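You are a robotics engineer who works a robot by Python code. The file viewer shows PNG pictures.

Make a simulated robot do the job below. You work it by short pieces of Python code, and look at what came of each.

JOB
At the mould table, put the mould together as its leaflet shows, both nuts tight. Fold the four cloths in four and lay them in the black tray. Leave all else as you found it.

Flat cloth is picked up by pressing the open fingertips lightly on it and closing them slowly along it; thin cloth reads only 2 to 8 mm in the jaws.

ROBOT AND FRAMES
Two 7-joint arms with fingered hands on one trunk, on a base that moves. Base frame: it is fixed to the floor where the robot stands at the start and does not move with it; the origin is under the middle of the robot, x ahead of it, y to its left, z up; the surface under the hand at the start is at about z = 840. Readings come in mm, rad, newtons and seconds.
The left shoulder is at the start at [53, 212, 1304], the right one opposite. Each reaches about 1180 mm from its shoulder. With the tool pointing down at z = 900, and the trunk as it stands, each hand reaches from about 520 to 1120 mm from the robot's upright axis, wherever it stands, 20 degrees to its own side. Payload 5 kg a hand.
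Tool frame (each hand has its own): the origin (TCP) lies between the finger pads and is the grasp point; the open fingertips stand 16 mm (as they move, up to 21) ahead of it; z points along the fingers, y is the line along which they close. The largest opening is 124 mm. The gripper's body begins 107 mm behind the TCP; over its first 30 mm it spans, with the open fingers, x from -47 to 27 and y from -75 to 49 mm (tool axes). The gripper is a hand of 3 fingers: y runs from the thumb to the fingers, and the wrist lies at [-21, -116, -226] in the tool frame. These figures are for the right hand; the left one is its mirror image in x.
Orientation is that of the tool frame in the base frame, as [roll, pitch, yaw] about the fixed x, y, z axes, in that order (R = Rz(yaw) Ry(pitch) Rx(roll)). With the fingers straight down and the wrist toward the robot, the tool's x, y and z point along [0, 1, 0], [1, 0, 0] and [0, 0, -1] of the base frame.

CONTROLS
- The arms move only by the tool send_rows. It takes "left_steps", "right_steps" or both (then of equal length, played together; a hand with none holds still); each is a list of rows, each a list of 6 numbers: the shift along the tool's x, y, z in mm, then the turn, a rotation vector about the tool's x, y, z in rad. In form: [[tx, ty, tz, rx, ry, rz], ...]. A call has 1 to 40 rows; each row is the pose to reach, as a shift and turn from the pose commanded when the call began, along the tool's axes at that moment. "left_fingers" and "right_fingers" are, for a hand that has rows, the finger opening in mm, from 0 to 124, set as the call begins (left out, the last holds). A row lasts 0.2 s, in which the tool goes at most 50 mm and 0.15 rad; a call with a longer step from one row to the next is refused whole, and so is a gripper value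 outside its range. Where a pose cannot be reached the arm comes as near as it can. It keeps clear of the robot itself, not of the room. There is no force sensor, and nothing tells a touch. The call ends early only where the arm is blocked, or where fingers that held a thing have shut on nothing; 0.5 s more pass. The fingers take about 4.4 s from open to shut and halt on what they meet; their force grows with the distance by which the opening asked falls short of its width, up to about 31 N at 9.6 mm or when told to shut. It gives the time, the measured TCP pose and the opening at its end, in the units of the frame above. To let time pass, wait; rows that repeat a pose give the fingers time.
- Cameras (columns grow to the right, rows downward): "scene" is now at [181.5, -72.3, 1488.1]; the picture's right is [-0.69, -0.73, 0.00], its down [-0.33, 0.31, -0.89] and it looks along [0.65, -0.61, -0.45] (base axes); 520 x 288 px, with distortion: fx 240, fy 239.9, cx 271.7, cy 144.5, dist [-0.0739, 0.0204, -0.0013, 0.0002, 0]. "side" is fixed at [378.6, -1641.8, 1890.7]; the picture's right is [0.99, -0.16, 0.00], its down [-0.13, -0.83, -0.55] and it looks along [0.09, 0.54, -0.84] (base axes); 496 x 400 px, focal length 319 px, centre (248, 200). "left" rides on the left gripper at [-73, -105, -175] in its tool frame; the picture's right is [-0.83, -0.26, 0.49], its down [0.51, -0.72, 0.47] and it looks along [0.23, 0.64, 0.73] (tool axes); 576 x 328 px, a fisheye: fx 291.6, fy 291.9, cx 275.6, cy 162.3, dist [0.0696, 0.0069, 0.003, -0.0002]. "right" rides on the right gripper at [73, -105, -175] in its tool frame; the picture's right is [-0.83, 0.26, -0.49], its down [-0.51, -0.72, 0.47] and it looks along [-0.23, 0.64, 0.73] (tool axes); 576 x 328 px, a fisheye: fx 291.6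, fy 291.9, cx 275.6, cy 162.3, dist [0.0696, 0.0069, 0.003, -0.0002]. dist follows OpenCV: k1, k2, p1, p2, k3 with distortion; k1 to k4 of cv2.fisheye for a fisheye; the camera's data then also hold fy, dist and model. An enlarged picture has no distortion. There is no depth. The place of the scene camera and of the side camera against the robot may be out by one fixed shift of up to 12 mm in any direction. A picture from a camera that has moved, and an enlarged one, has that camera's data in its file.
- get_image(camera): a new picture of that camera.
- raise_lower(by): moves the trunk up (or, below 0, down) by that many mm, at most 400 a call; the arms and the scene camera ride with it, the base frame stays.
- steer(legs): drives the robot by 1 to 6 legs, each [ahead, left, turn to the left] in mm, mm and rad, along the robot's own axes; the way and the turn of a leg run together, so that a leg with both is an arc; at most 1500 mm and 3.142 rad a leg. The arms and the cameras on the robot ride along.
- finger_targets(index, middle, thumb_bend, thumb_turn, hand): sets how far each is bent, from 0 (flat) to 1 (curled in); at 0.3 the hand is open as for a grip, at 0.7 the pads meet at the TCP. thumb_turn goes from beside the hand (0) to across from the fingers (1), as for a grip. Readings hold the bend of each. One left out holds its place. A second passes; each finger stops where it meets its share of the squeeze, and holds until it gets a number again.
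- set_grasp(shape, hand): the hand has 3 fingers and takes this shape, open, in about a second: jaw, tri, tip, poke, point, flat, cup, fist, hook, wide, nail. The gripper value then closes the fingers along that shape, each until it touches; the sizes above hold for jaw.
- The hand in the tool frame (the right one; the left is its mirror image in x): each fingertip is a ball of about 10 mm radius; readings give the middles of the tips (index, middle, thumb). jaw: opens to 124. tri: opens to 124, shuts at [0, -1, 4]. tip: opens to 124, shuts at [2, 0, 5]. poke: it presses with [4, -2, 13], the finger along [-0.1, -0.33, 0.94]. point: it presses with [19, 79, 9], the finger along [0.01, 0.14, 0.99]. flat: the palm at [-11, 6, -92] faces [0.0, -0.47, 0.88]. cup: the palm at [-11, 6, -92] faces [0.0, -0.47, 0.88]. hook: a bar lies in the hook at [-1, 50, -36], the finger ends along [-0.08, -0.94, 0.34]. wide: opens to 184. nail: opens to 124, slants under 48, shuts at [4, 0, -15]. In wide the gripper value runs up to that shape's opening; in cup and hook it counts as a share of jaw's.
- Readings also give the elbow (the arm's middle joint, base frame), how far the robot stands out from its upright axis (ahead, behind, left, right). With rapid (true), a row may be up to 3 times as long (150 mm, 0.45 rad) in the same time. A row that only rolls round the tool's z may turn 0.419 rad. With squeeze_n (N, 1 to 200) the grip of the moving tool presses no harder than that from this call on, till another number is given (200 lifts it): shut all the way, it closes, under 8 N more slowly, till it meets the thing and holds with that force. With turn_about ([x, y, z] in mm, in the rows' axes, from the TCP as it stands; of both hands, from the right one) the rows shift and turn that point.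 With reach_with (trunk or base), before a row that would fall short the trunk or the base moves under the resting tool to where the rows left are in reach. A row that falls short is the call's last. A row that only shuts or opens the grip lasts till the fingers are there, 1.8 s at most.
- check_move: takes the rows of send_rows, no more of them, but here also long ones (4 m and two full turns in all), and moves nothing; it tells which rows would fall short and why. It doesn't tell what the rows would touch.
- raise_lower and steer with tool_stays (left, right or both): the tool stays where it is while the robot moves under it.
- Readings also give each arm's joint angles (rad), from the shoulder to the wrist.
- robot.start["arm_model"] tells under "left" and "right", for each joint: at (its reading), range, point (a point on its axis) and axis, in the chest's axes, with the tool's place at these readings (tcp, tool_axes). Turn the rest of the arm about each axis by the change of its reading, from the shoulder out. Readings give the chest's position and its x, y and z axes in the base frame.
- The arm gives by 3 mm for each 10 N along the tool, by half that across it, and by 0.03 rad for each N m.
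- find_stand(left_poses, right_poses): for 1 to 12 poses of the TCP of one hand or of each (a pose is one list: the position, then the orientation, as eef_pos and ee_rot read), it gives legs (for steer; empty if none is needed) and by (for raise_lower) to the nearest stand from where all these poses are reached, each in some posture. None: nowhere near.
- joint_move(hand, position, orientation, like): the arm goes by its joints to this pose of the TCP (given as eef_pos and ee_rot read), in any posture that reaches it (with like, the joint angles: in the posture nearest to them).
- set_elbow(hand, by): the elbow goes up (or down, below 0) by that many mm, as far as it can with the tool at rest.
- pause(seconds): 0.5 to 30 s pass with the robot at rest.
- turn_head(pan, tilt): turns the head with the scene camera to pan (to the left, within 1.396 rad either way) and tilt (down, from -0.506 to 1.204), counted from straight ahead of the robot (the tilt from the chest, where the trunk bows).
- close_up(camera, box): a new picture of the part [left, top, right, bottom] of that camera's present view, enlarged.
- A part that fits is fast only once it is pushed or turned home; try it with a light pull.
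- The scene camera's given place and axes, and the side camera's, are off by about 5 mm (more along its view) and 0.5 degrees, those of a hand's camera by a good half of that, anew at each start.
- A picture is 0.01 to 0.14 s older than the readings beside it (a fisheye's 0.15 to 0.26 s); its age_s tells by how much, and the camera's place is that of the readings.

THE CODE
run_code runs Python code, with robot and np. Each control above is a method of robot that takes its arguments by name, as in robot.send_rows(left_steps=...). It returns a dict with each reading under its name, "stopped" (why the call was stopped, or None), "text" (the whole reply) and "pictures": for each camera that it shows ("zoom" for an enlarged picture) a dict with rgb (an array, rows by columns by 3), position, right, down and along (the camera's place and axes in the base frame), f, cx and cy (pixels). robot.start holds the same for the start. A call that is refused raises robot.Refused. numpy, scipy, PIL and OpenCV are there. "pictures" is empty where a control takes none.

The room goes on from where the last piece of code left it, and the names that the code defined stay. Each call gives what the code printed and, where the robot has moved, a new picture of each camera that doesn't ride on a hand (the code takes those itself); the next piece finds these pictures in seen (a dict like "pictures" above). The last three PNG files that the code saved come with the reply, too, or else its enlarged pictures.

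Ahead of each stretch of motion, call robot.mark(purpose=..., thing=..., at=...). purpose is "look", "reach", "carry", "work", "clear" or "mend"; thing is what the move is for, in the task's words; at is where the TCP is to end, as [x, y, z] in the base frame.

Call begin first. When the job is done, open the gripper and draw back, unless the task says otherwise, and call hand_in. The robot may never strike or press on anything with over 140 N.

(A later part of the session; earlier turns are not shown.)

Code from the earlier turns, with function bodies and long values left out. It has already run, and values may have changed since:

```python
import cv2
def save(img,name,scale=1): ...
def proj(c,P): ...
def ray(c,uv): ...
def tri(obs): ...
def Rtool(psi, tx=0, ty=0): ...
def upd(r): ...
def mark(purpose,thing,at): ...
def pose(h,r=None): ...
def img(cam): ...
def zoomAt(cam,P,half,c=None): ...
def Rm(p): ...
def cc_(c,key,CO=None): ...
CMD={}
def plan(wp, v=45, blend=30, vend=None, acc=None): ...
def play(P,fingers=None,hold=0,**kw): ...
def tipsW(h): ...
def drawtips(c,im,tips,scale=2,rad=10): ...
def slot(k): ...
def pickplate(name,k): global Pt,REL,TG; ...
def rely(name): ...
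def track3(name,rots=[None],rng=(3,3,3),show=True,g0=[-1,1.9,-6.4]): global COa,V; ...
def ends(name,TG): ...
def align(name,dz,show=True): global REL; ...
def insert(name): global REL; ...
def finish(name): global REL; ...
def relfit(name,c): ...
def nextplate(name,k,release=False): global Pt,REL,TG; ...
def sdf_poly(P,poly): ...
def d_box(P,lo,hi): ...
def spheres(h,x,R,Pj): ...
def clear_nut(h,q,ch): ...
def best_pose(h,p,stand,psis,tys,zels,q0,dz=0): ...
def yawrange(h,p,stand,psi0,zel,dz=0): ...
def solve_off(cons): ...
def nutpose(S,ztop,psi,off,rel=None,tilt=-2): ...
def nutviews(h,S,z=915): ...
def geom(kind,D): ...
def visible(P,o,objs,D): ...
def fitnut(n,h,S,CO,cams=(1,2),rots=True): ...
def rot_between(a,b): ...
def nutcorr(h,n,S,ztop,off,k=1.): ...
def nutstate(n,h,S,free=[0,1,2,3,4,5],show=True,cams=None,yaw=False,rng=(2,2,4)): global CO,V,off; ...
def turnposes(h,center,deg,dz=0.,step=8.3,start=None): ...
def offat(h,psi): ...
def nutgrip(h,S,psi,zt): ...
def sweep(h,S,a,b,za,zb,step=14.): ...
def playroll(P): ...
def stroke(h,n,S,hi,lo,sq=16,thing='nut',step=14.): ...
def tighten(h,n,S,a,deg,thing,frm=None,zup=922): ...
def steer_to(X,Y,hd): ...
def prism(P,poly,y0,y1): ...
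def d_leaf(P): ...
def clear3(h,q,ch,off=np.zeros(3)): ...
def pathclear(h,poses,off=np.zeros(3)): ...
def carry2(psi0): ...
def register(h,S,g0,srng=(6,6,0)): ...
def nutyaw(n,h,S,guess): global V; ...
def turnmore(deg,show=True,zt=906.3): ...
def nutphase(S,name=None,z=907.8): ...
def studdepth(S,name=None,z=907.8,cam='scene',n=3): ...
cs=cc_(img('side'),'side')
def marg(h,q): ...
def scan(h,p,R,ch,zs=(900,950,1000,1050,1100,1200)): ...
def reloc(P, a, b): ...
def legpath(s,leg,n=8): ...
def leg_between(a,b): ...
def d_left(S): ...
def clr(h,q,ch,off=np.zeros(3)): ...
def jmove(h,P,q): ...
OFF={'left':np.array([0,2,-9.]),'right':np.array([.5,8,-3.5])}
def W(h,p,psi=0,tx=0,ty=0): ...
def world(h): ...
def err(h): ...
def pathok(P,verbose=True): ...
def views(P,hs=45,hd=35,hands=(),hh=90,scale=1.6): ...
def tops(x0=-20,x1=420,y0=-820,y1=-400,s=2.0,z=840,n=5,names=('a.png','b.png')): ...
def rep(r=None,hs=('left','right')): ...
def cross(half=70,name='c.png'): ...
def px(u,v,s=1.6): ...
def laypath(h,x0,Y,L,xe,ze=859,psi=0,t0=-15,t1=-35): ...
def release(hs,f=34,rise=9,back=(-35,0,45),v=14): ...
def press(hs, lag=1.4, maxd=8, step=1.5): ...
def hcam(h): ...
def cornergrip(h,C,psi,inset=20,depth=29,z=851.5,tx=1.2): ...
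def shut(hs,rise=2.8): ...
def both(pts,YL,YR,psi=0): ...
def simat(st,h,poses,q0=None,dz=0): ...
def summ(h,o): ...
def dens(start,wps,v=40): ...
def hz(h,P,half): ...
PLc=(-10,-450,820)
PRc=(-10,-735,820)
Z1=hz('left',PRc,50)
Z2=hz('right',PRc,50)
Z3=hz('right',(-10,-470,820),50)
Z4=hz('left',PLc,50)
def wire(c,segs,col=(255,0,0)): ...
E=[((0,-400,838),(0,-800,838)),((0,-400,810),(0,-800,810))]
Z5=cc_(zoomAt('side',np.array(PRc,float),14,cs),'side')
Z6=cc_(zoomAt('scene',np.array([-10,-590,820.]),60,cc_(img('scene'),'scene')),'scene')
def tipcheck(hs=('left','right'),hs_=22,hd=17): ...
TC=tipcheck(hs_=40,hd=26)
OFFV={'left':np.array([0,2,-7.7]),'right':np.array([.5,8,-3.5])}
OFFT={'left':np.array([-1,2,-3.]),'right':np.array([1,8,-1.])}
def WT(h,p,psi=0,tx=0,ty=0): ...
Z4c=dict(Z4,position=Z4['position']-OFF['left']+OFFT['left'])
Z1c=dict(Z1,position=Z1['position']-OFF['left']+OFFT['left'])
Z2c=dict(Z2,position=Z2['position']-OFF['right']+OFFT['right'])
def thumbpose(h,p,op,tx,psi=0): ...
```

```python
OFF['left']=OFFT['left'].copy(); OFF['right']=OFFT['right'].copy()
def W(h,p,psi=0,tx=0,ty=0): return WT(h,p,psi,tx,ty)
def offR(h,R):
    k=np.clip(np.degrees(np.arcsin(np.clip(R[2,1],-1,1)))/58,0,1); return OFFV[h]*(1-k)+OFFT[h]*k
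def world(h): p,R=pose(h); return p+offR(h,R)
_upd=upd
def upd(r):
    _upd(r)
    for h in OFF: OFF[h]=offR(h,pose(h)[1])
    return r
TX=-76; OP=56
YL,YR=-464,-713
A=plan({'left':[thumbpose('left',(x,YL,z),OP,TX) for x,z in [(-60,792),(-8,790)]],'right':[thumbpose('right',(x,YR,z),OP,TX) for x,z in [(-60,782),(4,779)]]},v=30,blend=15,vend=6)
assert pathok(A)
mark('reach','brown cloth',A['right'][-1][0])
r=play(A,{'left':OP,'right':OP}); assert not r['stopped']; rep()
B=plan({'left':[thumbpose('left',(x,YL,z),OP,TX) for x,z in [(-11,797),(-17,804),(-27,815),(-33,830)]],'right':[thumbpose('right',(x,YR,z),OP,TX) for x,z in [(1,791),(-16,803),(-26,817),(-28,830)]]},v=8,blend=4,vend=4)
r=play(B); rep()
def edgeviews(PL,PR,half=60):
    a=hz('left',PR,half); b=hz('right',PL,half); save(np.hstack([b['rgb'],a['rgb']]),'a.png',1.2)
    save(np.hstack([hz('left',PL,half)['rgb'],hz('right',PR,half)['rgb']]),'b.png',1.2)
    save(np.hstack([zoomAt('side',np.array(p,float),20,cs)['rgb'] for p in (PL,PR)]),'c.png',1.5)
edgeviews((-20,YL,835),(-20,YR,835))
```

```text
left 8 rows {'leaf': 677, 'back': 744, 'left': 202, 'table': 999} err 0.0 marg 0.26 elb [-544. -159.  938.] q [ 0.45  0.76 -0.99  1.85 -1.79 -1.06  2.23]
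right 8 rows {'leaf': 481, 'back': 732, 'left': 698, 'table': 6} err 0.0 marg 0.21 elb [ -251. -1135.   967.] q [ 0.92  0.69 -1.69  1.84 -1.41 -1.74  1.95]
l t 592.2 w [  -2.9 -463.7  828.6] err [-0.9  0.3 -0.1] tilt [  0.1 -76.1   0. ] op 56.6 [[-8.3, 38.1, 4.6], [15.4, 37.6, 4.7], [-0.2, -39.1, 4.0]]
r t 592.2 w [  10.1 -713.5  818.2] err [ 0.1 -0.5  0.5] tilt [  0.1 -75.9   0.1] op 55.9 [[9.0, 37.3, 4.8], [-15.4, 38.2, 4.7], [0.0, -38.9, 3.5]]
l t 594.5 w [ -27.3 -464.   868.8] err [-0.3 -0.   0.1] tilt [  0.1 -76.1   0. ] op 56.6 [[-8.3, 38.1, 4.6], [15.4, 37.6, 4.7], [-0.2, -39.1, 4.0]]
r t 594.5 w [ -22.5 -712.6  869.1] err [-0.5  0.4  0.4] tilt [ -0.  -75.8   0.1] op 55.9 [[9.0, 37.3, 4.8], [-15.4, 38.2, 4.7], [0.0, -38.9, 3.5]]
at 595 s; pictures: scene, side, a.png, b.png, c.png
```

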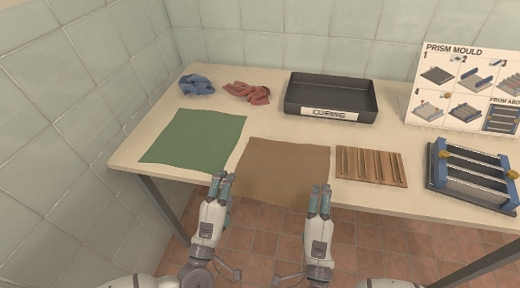

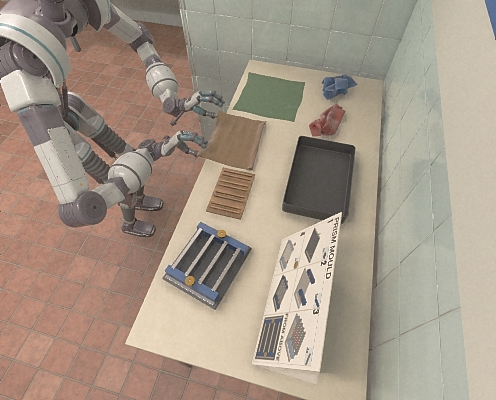

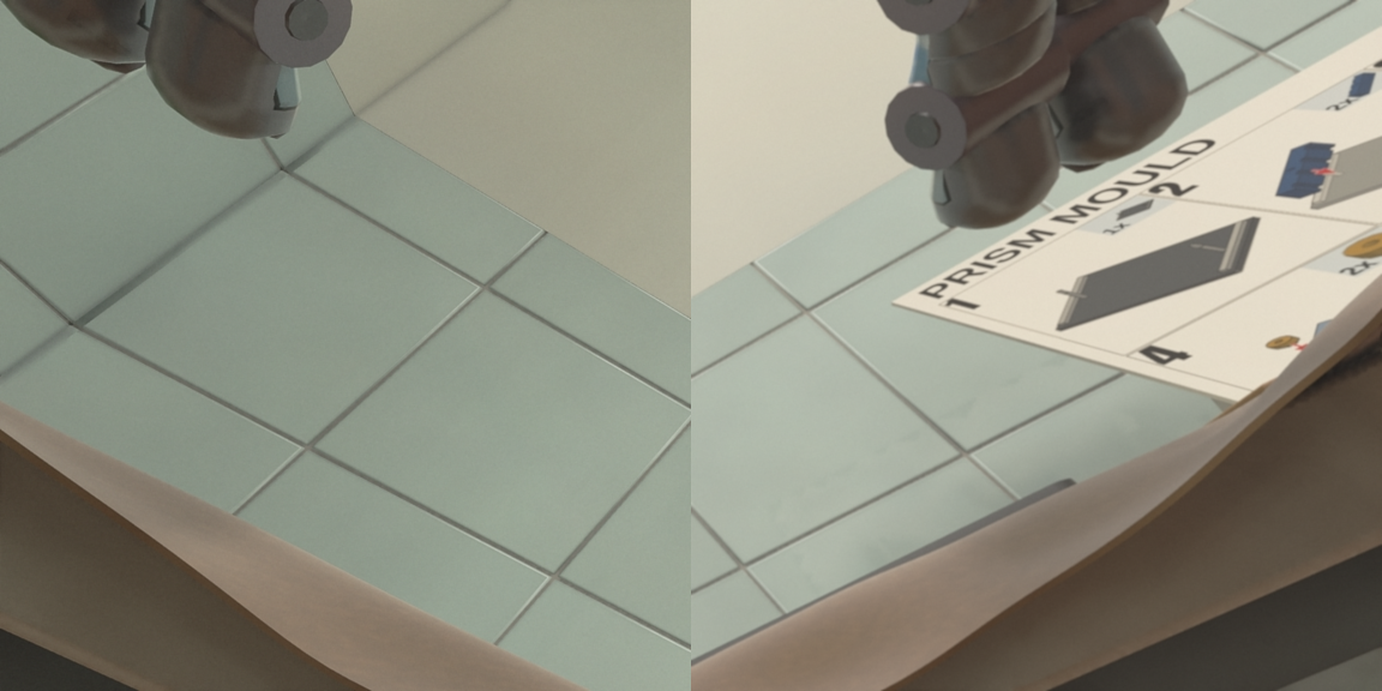

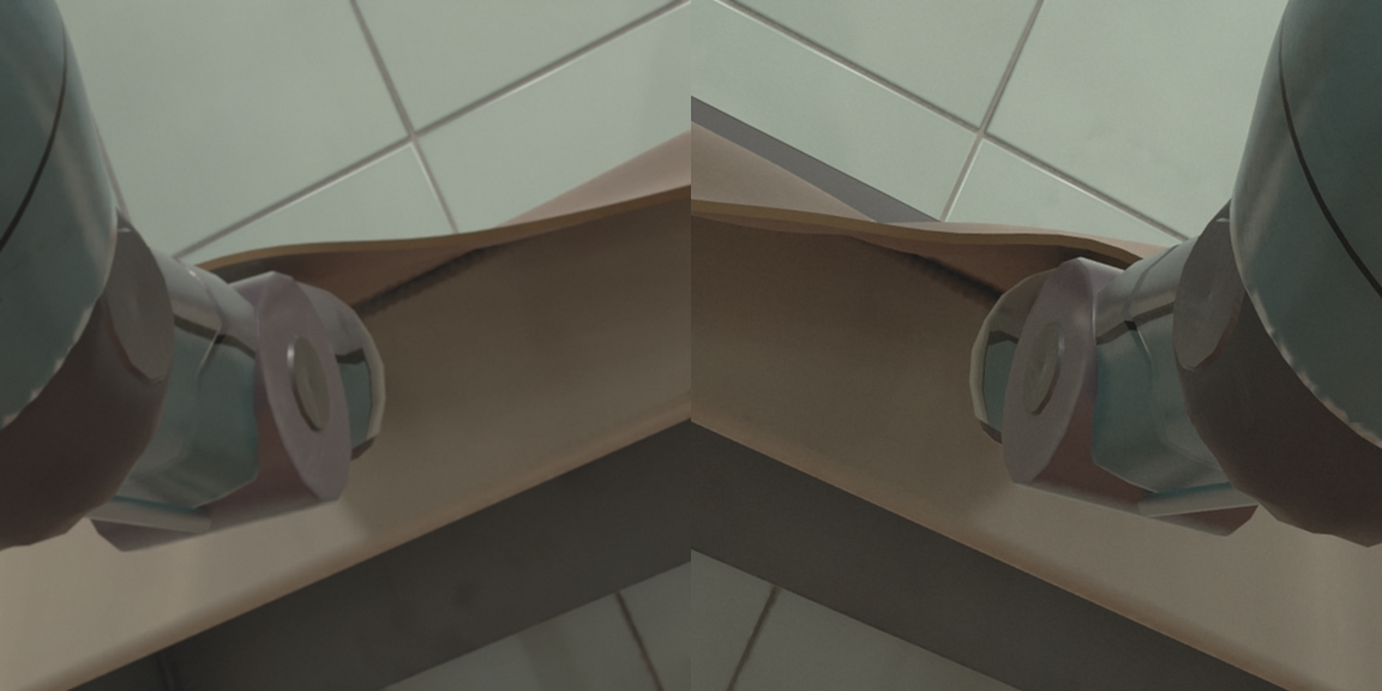

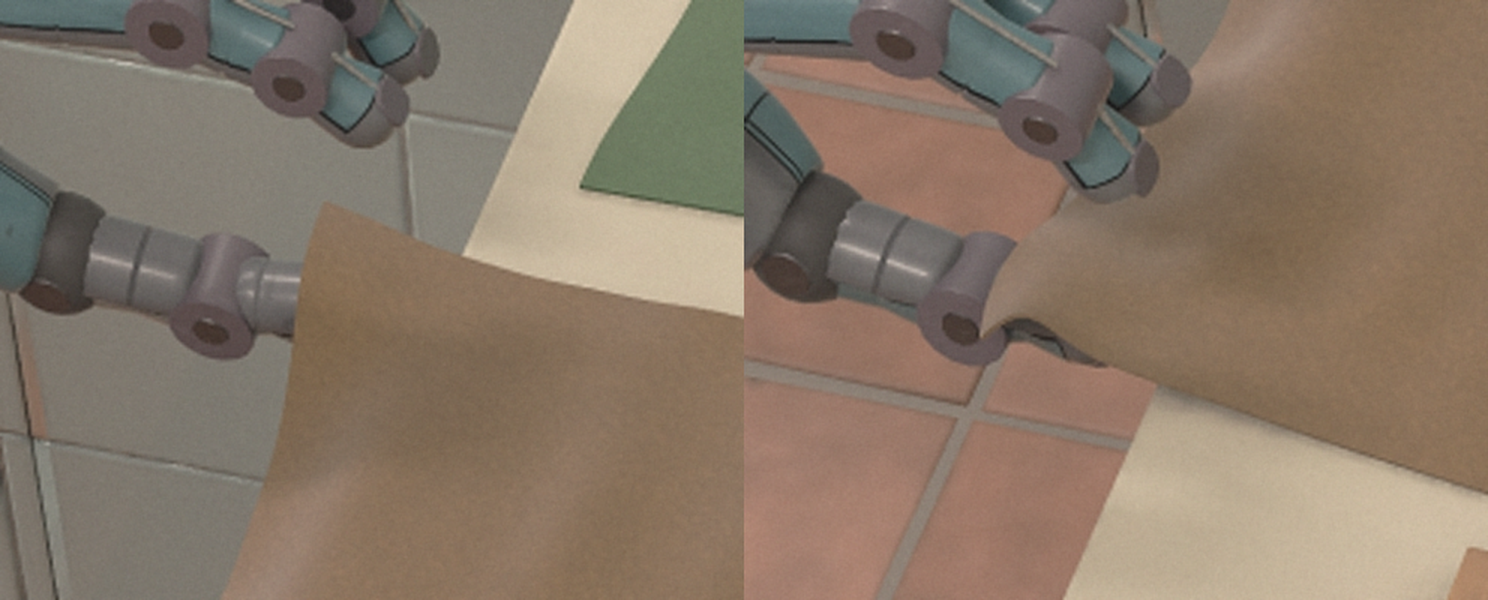

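```python
def tclose(targets,tx,n=10):
    P={}
    for h,p in targets.items():
        g=thumbpose(h,p,-6,tx); p0=CMD[h][0]; P[h]=[(p0+(g[0]-p0)*(i+1)/n,g[1]) for i in range(n)]
    r=play(P,{h:0 for h in targets}); rep(hs=list(targets))
    r=play({h:[CMD[h]] for h in targets}); rep(hs=list(targets)); return r
mark('work','brown cloth',CMD['right'][0]+[0,0,-28])
r=tclose({'left':(-23,YL,833),'right':(-27,YR,833)},TX)
edgeviews((-20,YL,840),(-20,YR,840))
```

```text
l t 597.0 w [ -25.2 -464.   842.2] err [-0.8  0.   0.6] tilt [ -0.  -76.1   0. ] op 0.0 [[-9.0, 6.0, 6.6], [14.8, 2.7, 5.0], [-0.6, -11.8, 5.2]]
r t 597.0 w [ -29.1 -712.6  842.3] err [-0.7  0.4  0.7] tilt [ -0.  -76.1  -0.1] op 0.0 [[9.1, 7.1, 5.6], [-15.8, 4.2, 6.0], [-0.4, -10.5, 5.2]]
l t 597.9 w [ -25.1 -463.9  842.3] err [-0.7  0.1  0.7] tilt [  0.1 -76.1   0. ] op 0.0 [[-9.0, 6.0, 6.6], [15.8, -2.4, 2.7], [-1.2, -9.2, 4.0]]
r t 597.9 w [ -29.1 -712.7  842.3] err [-0.6  0.3  0.7] tilt [ -0.  -76.   -0.1] op 0.0 [[7.8, 5.8, 6.5], [-16.7, 0.8, 5.0], [-0.9, -7.8, 4.0]]
at 598 s; pictures: scene, side, a.png, b.png, c.png
```

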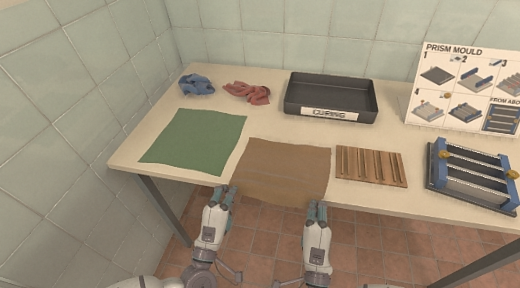

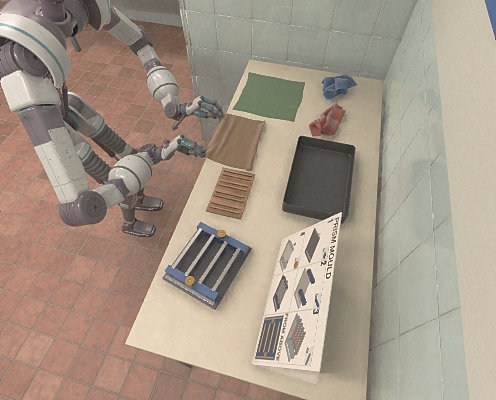

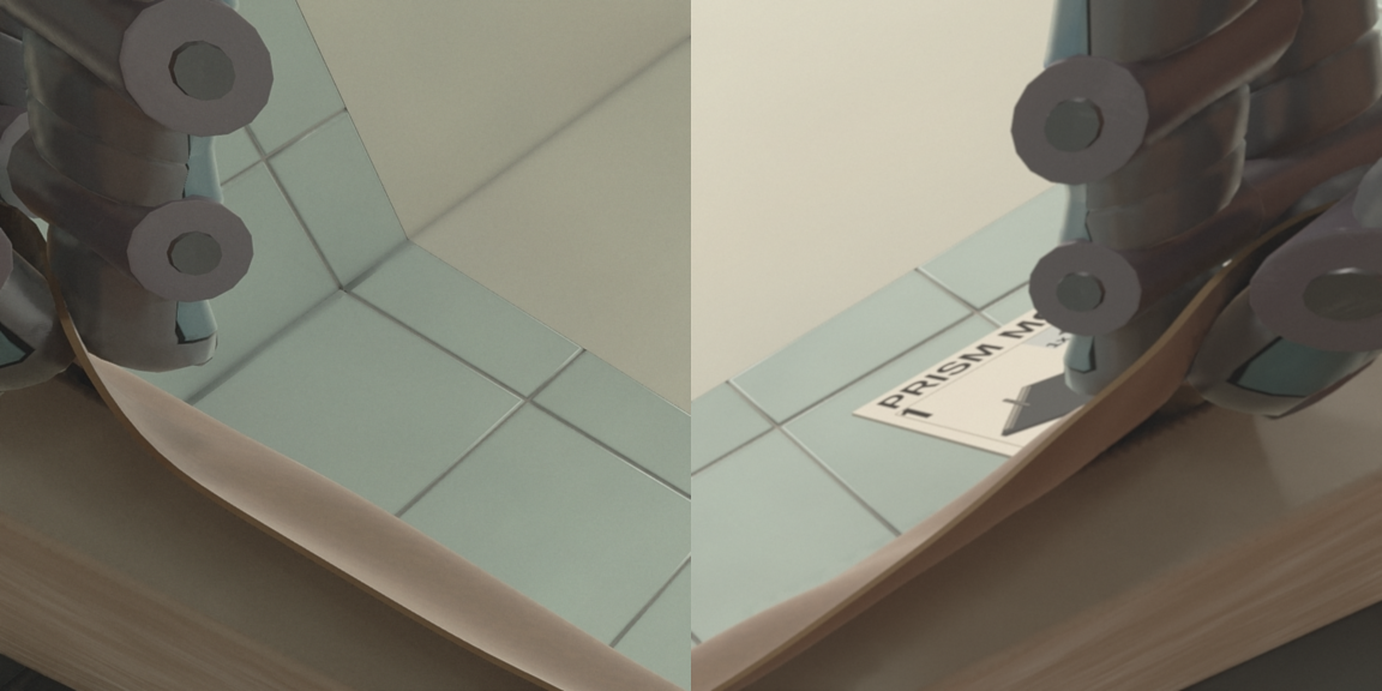

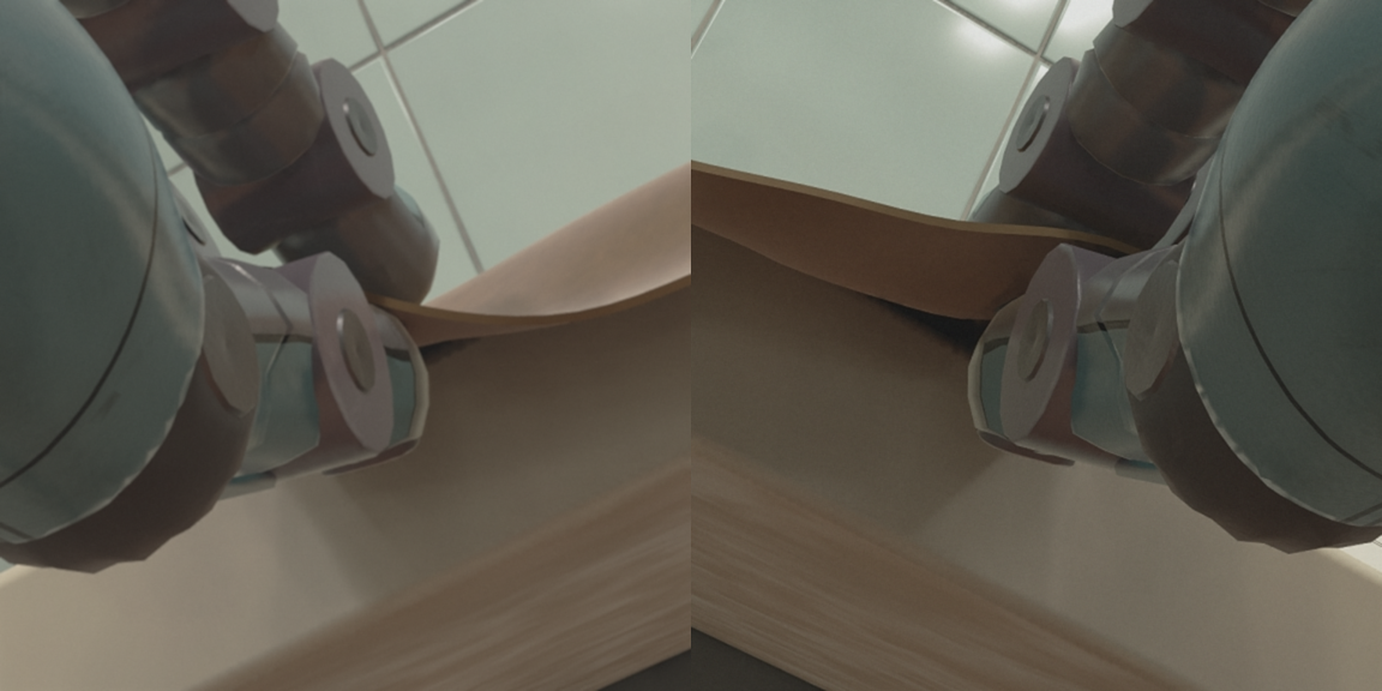

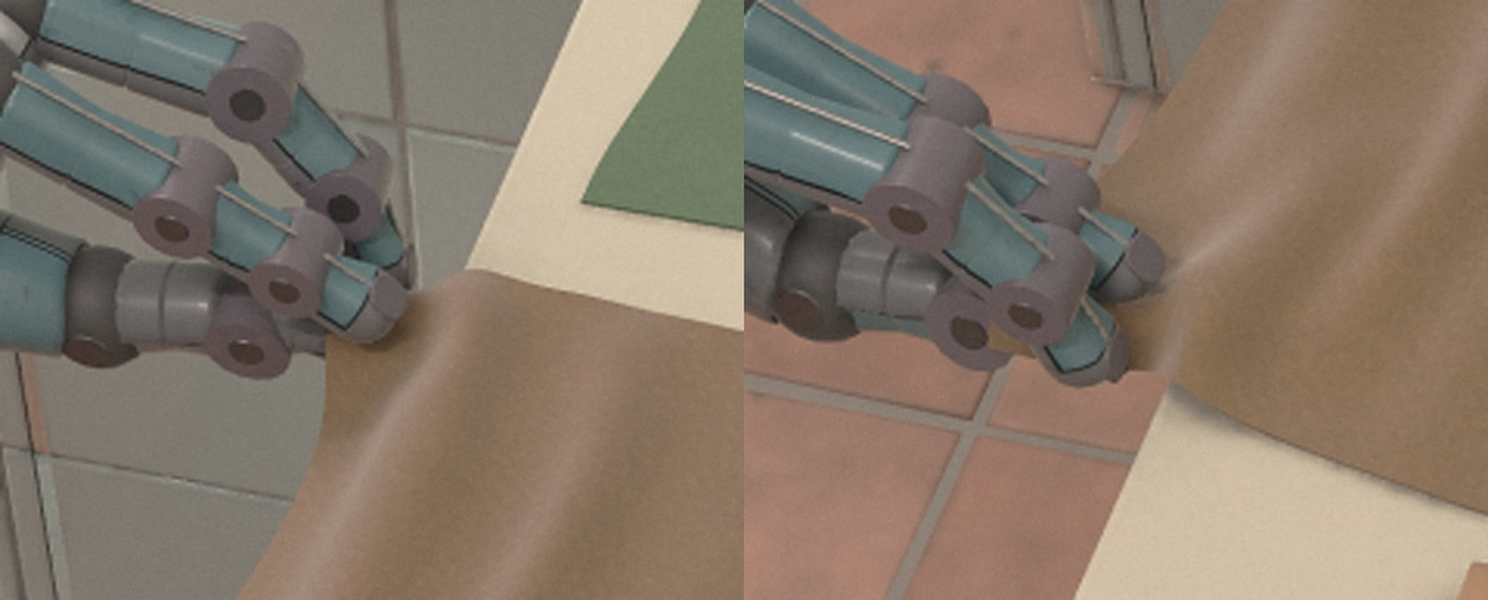

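```python
P=plan(both([(-15,885,-62),(40,990,-35),(150,1100,-18),(290,1165,-12)],-466,-715),v=36,blend=30,vend=7)
assert pathok(P)
mark('carry','brown cloth',P['right'][-1][0])
r=play(P); rep(); r=upd(robot.pause(seconds=0.8))
va,vb=views((290,-590,1010),110,75)
save(zoomAt('side',np.array([290,-640,890.]),35,cs)['rgb'],'c.png',1.6)
```

```text
left 18 rows {'leaf': 587, 'back': 385, 'left': 115, 'table': 101} err 0.0 marg 0.15 elb [-178. -207. 1159.] q [ 1.54  0.51 -0.83  1.63  0.66 -1.42  0.64]
right 18 rows {'leaf': 361, 'back': 384, 'left': 698, 'table': 101} err 0.0 marg 0.09 elb [  -75. -1085.  1167.] q [ 1.54  0.61 -0.88  1.76  0.56 -1.59  0.92]
l t 602.3 w [ 289.  -466.  1164.9] err [-1.  -0.  -0.1] tilt [ -0.1 -11.9  -0.2] op 0.0 [[-9.2, 7.4, 6.1], [17.2, -1.8, 3.5], [-0.5, -8.4, 3.3]]
r t 602.3 w [ 289.1 -713.9 1165.6] err [-0.9  1.1  0.6] tilt [  0.1 -12.    0. ] op 0.0 [[8.2, 6.4, 6.2], [-13.5, 2.4, 5.9], [0.6, -5.9, 3.4]]
at 604 s; pictures: scene, side, a.png, b.png, c.png
```

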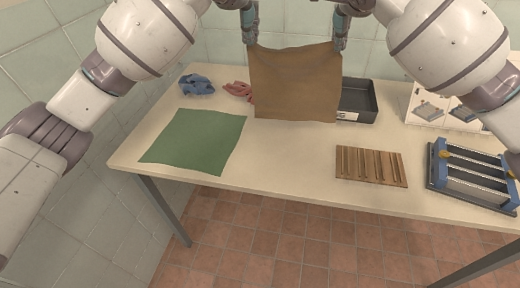

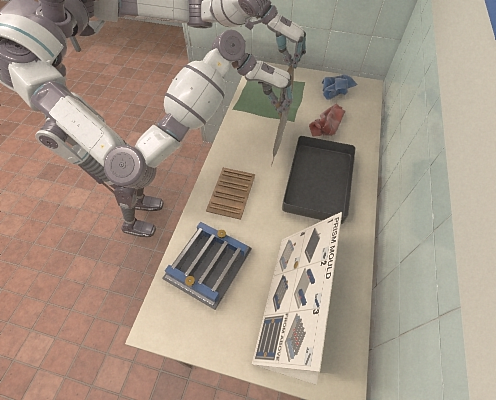

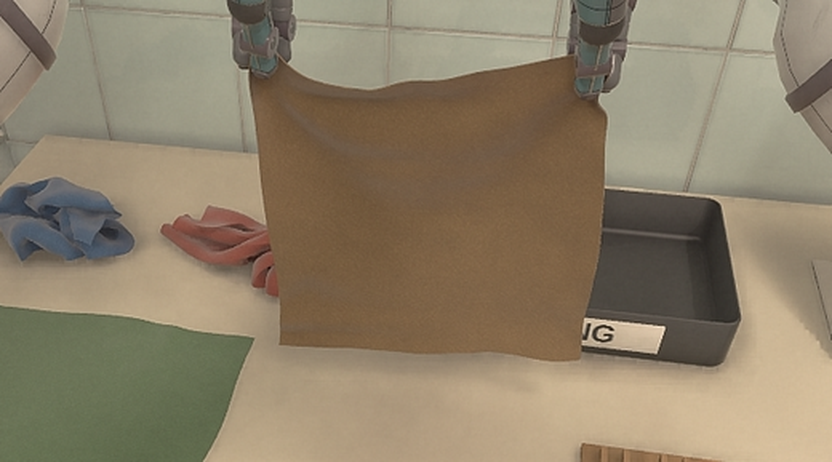

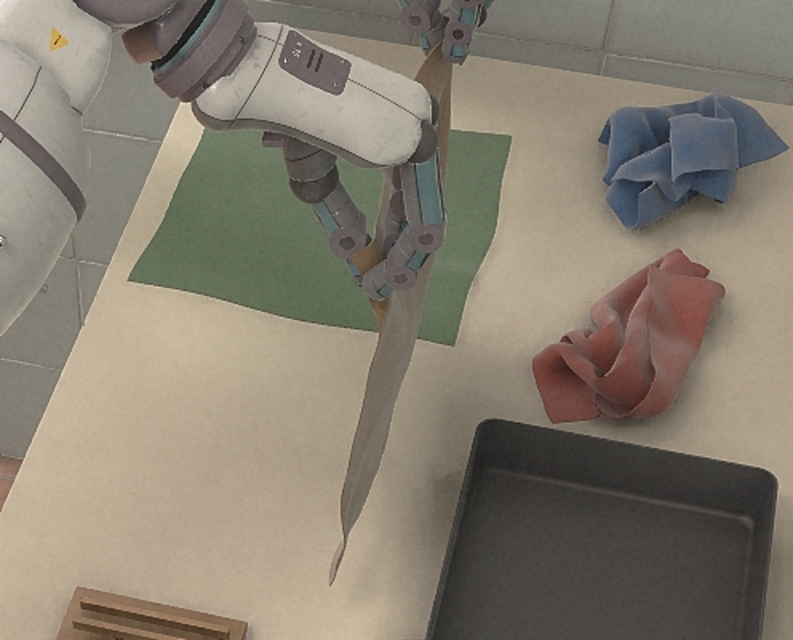

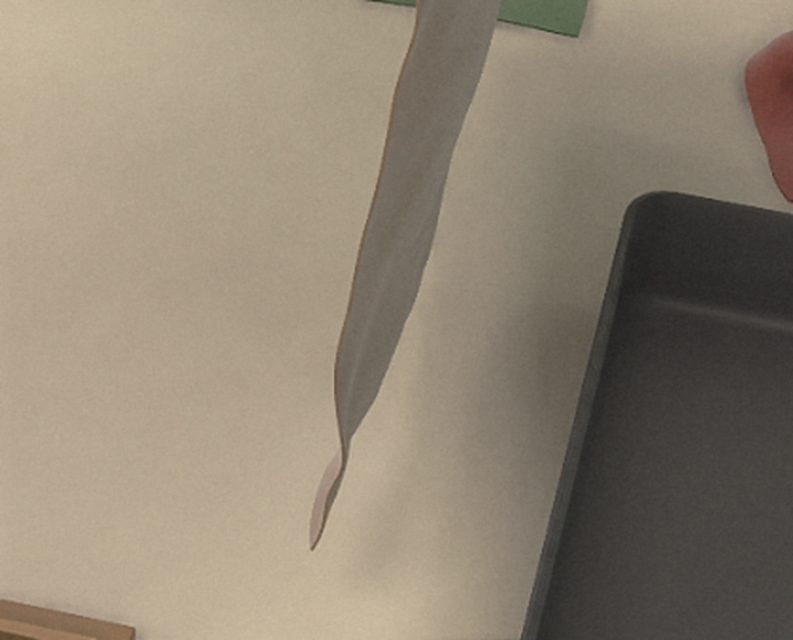

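```python
print('br',tri([(va,px(581,360)),(vb,px(331,584))]))
def onX(c,uv,X,s=1.6): d=ray(c,px(*uv,s))[0]; o=c['position']; return (o+d*(X-o[0])/d[0]).round()
print('bl',onX(va,(280,345),295),'tl edge',onX(va,(250,75),290),'tr edge',onX(va,(606,115),290),'sag',onX(va,(370,90),290))
YL,YR=-452,-719
wl=[W('left',(x,YL,z),0,t) for x,z,t in [(326,1128,-12),(268,1104,-9),(195,1052,-5),(122,975,-2)]]
wr=[W('right',(x,YR,z),0,t) for x,z,t in [(326,1122,-12),(268,1098,-9),(195,1046,-5),(122,969,-2)]]
P=plan({'left':wl,'right':wr},v=26,blend=25,vend=8)
assert pathok(P)
mark('work','brown cloth',P['right'][-1][0])
r=play(P); rep()
TT=tops(0,360,-820,-400,2.2); save(zoomAt('side',np.array([200,-620,890.]),45,cs)['rgb'],'c.png',1.6)
```

```text
br (array([ 284.37, -757.65,  896.68]), array([0.04, 0.04]))
bl [ 295. -457.  860.] tl edge [ 290. -453. 1146.] tr edge [ 290. -733. 1136.] sag [ 290. -550. 1141.]
left 14 rows {'leaf': 583, 'back': 359, 'left': 148, 'table': 149} err 0.0 marg 0.52 elb [-300. -132. 1075.] q [ 1.22  0.74 -0.89  2.    0.65 -1.44  0.82]
right 14 rows {'leaf': 333, 'back': 359, 'left': 701, 'table': 143} err 0.0 marg 0.37 elb [ -156. -1147.  1074.] q [ 1.22  0.74 -0.97  2.1   0.51 -1.63  1.16]
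l t 607.6 w [ 120.9 -455.   975.1] err [-1.1 -3.   0.1] tilt [-0.2 -2.1 -0.5] op 0.0 [[-10.6, 6.9, 6.3], [17.2, -1.8, 3.5], [-0.5, -8.4, 3.3]]
r t 607.6 w [ 121.1 -717.1  969.3] err [-0.9  1.9  0.3] tilt [ 0.1 -2.3  0. ] op 0.0 [[8.2, 6.4, 6.2], [-12.9, 2.8, 6.9], [0.6, -5.9, 3.4]]
at 608 s; pictures: scene, side, a.png, b.png, c.png
```

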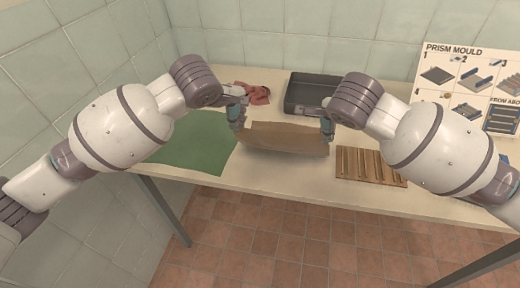

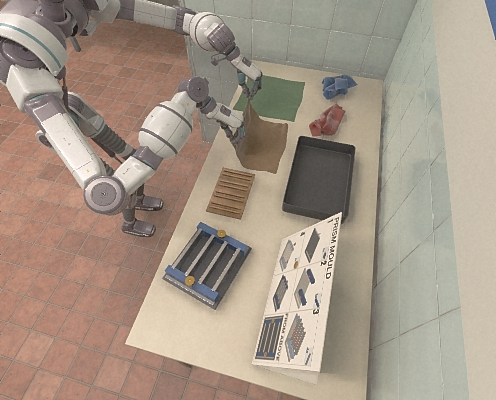

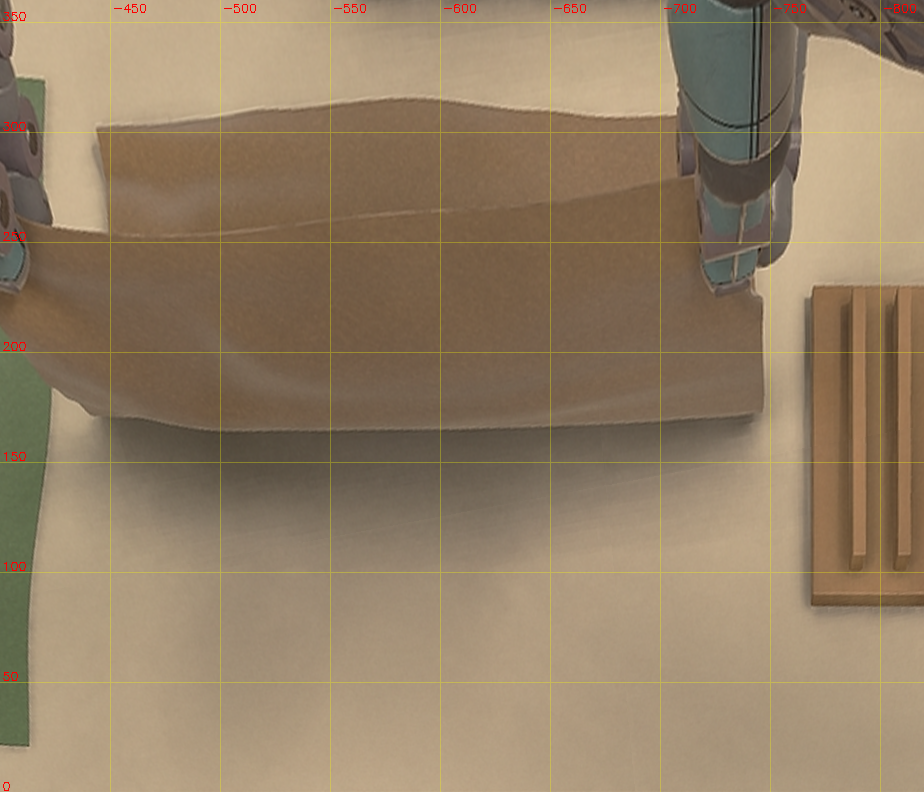

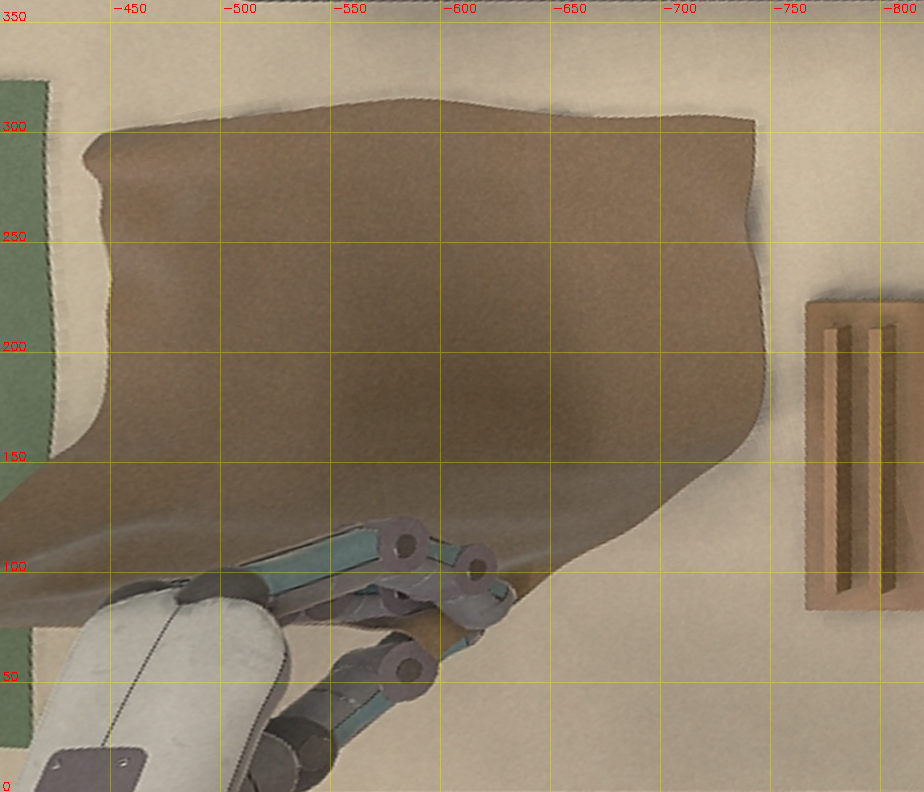

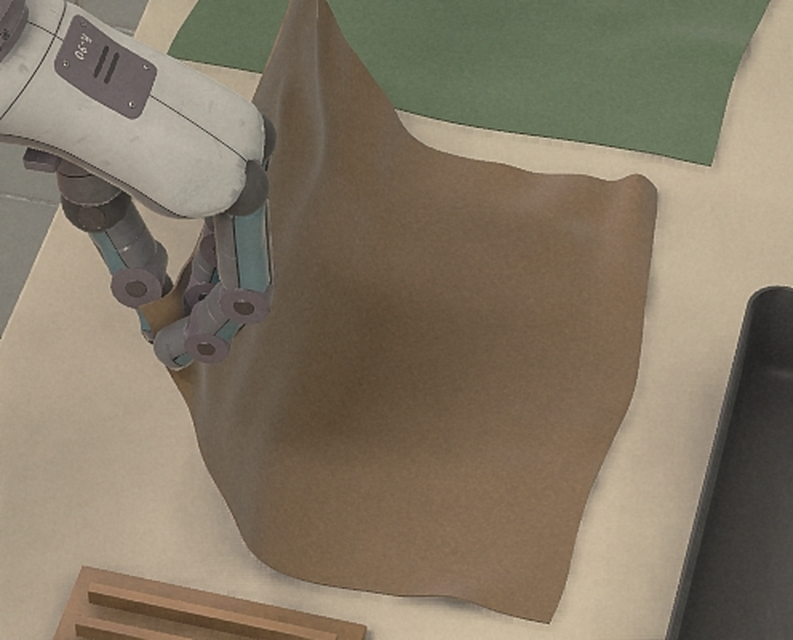

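```python
YL,YR=-458,-718
P=plan({'left':[W('left',(62,YL,975),0,-2)],'right':[W('right',(62,YR,965),0,-2)]},v=18,vend=6)
assert pathok(P)
mark('work','brown cloth',P['right'][-1][0])
r=play(P); rep()
TT=tops(0,360,-820,-400,2.2); save(zoomAt('side',np.array([230,-480,850.]),22,cs)['rgb'],'c.png',1.6)
```

```text
left 6 rows {'leaf': 616, 'back': 549, 'left': 127, 'table': 149} err 0.0 marg 0.36 elb [-331. -111. 1075.] q [ 1.17  0.8  -0.89  2.15  0.63 -1.48  0.89]
right 6 rows {'leaf': 384, 'back': 549, 'left': 703, 'table': 139} err 0.0 marg 0.27 elb [ -172. -1159.  1067.] q [ 1.17  0.77 -0.98  2.24  0.48 -1.7   1.23]
l t 609.5 w [  60.9 -459.1  975.2] err [-1.  -1.1  0.2] tilt [-0.  -2.1 -0.3] op 0.0 [[-10.6, 6.9, 6.3], [17.2, -1.8, 3.5], [-0.5, -8.4, 3.3]]
r t 609.5 w [  61.6 -717.5  964.8] err [-0.4  0.5 -0.2] tilt [ 0.1 -2.1  0. ] op 0.0 [[8.2, 6.4, 6.2], [-12.9, 2.8, 6.9], [0.6, -5.9, 3.4]]
at 610 s; pictures: scene, side, a.png, b.png, c.png
```

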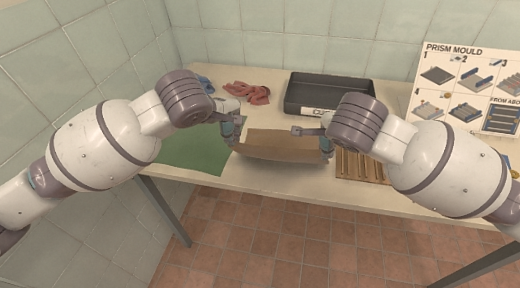

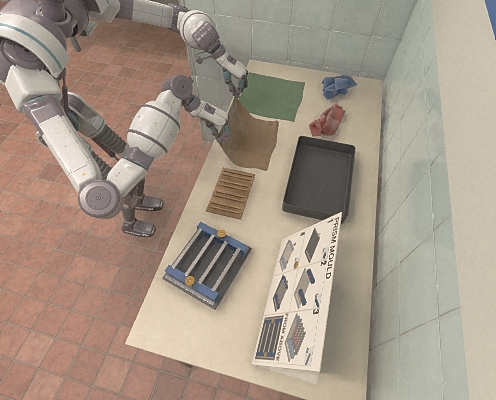

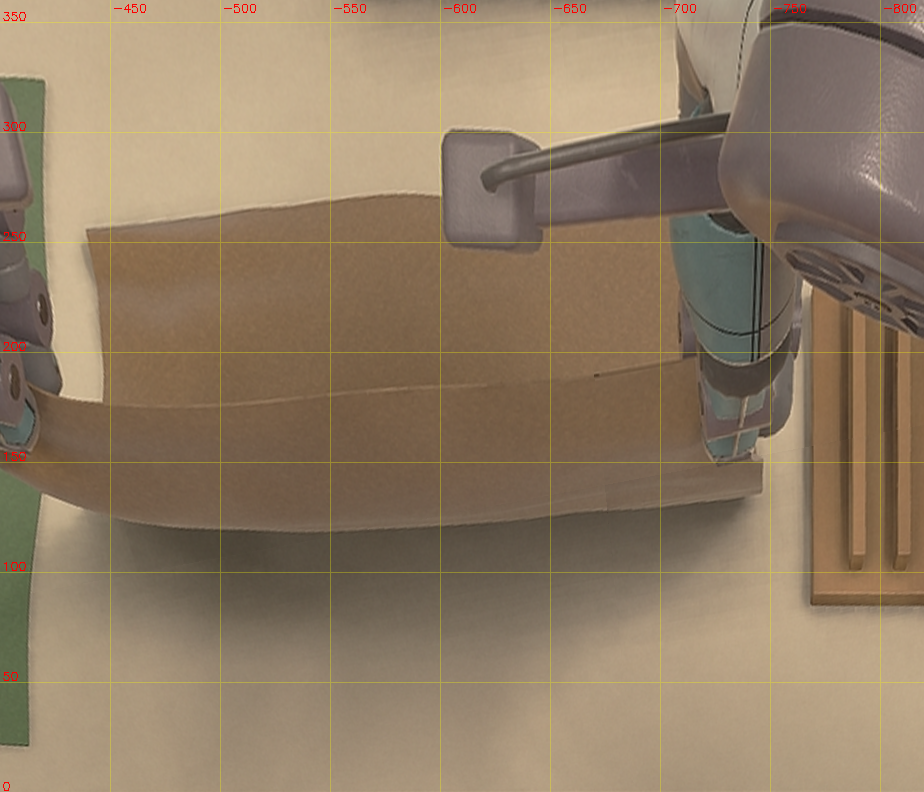

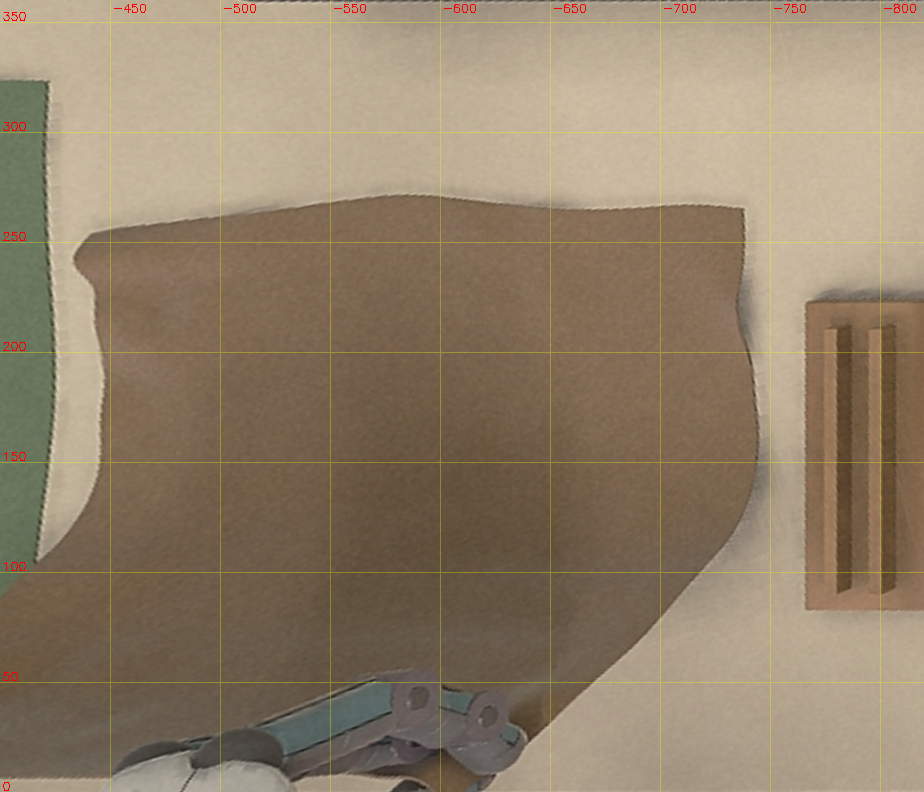

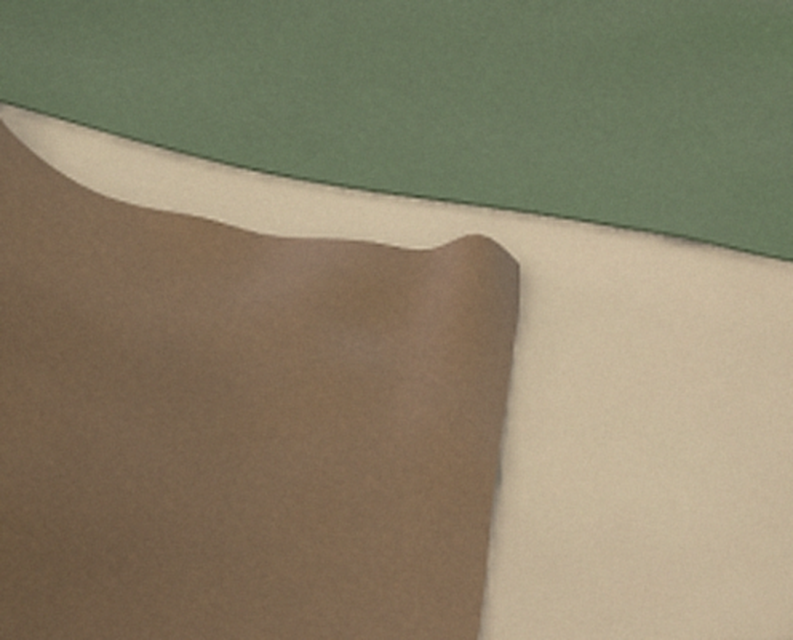

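```python
wl=[W('left',(x,y,z),0,t) for x,y,z,t in [(115,-457,973,2),(186,-456,953,12),(233,-455,906,24),(248,-455,862,32)]]
wr=[W('right',(x,y,z),0,t) for x,y,z,t in [(115,-717,958,2),(175,-717,941,12),(217,-716,900,24),(232,-716,862,32)]]
P=plan({'left':wl,'right':wr},v=24,blend=22,vend=6)
assert pathok(P)
mark('work','brown cloth',P['right'][-1][0])
r=play(P); rep()
mark('clear','brown cloth',CMD['right'][0]+[40,0,50])
r=play({h:[(CMD[h][0]+[1.5*k,0,2.6*k],CMD[h][1]) for k in (1,2,3)] for h in OFF},{'left':26,'right':26})
P=plan({'left':[W('left',(280,-455,878),0,30),W('left',(292,-430,925),0,10)],'right':[W('right',(278,-716,878),0,30),W('right',(292,-735,925),0,10)]},v=20)
assert pathok(P); r=play(P); rep()
TT=tops(40,360,-820,-400,2.2)
```

```text
left 13 rows {'leaf': 525, 'back': 381, 'left': 133, 'table': 10} err 0.0 marg 0.39 elb [-150. -294. 1108.] q [ 1.46  0.31 -0.99  1.    0.93 -1.57  0.39]
right 13 rows {'leaf': 289, 'back': 397, 'left': 701, 'table': 10} err 0.0 marg 0.3 elb [  -88. -1026.  1081.] q [ 1.36  0.47 -0.96  1.28  0.93 -1.64  0.75]
l t 612.8 w [ 247.7 -456.1  862.4] err [-0.3 -1.1  0.4] tilt [ 0.  32.  -0.1] op 0.0 [[-10.6, 6.9, 6.3], [16.1, -1.9, 3.0], [-0.5, -8.4, 3.3]]
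r t 612.8 w [ 231.4 -715.7  862.7] err [-0.6  0.3  0.7] tilt [ 0.1 31.8  0. ] op 0.0 [[9.2, 7.9, 6.0], [-12.9, 2.8, 6.9], [0.6, -5.9, 3.4]]
left 10 rows {'leaf': 522, 'back': 355, 'left': 250, 'table': 20} err 0.0 marg 0.44 elb [-183. -234. 1107.] q [ 1.43  0.45 -0.95  1.28  0.8  -1.35  0.49]
right 10 rows {'leaf': 273, 'back': 358, 'left': 701, 'table': 20} err 0.0 marg 0.36 elb [  -97. -1068.  1094.] q [ 1.37  0.56 -0.94  1.47  0.71 -1.46  0.82]
l t 616.3 w [ 290.7 -429.7  925.7] err [-1.3  0.3  0.7] tilt [ 0.   9.8 -0.2] op 27.9 [[-9.6, 22.3, 5.1], [15.5, 22.8, 4.7], [0.0, -23.7, 3.9]]
r t 616.3 w [ 290.8 -735.   925.7] err [-1.2  0.   0.7] tilt [0.2 9.9 0. ] op 25.8 [[7.8, 23.3, 4.6], [-16.1, 22.8, 4.6], [-0.6, -24.3, 4.5]]
at 616 s; pictures: scene, side, a.png, b.png
```

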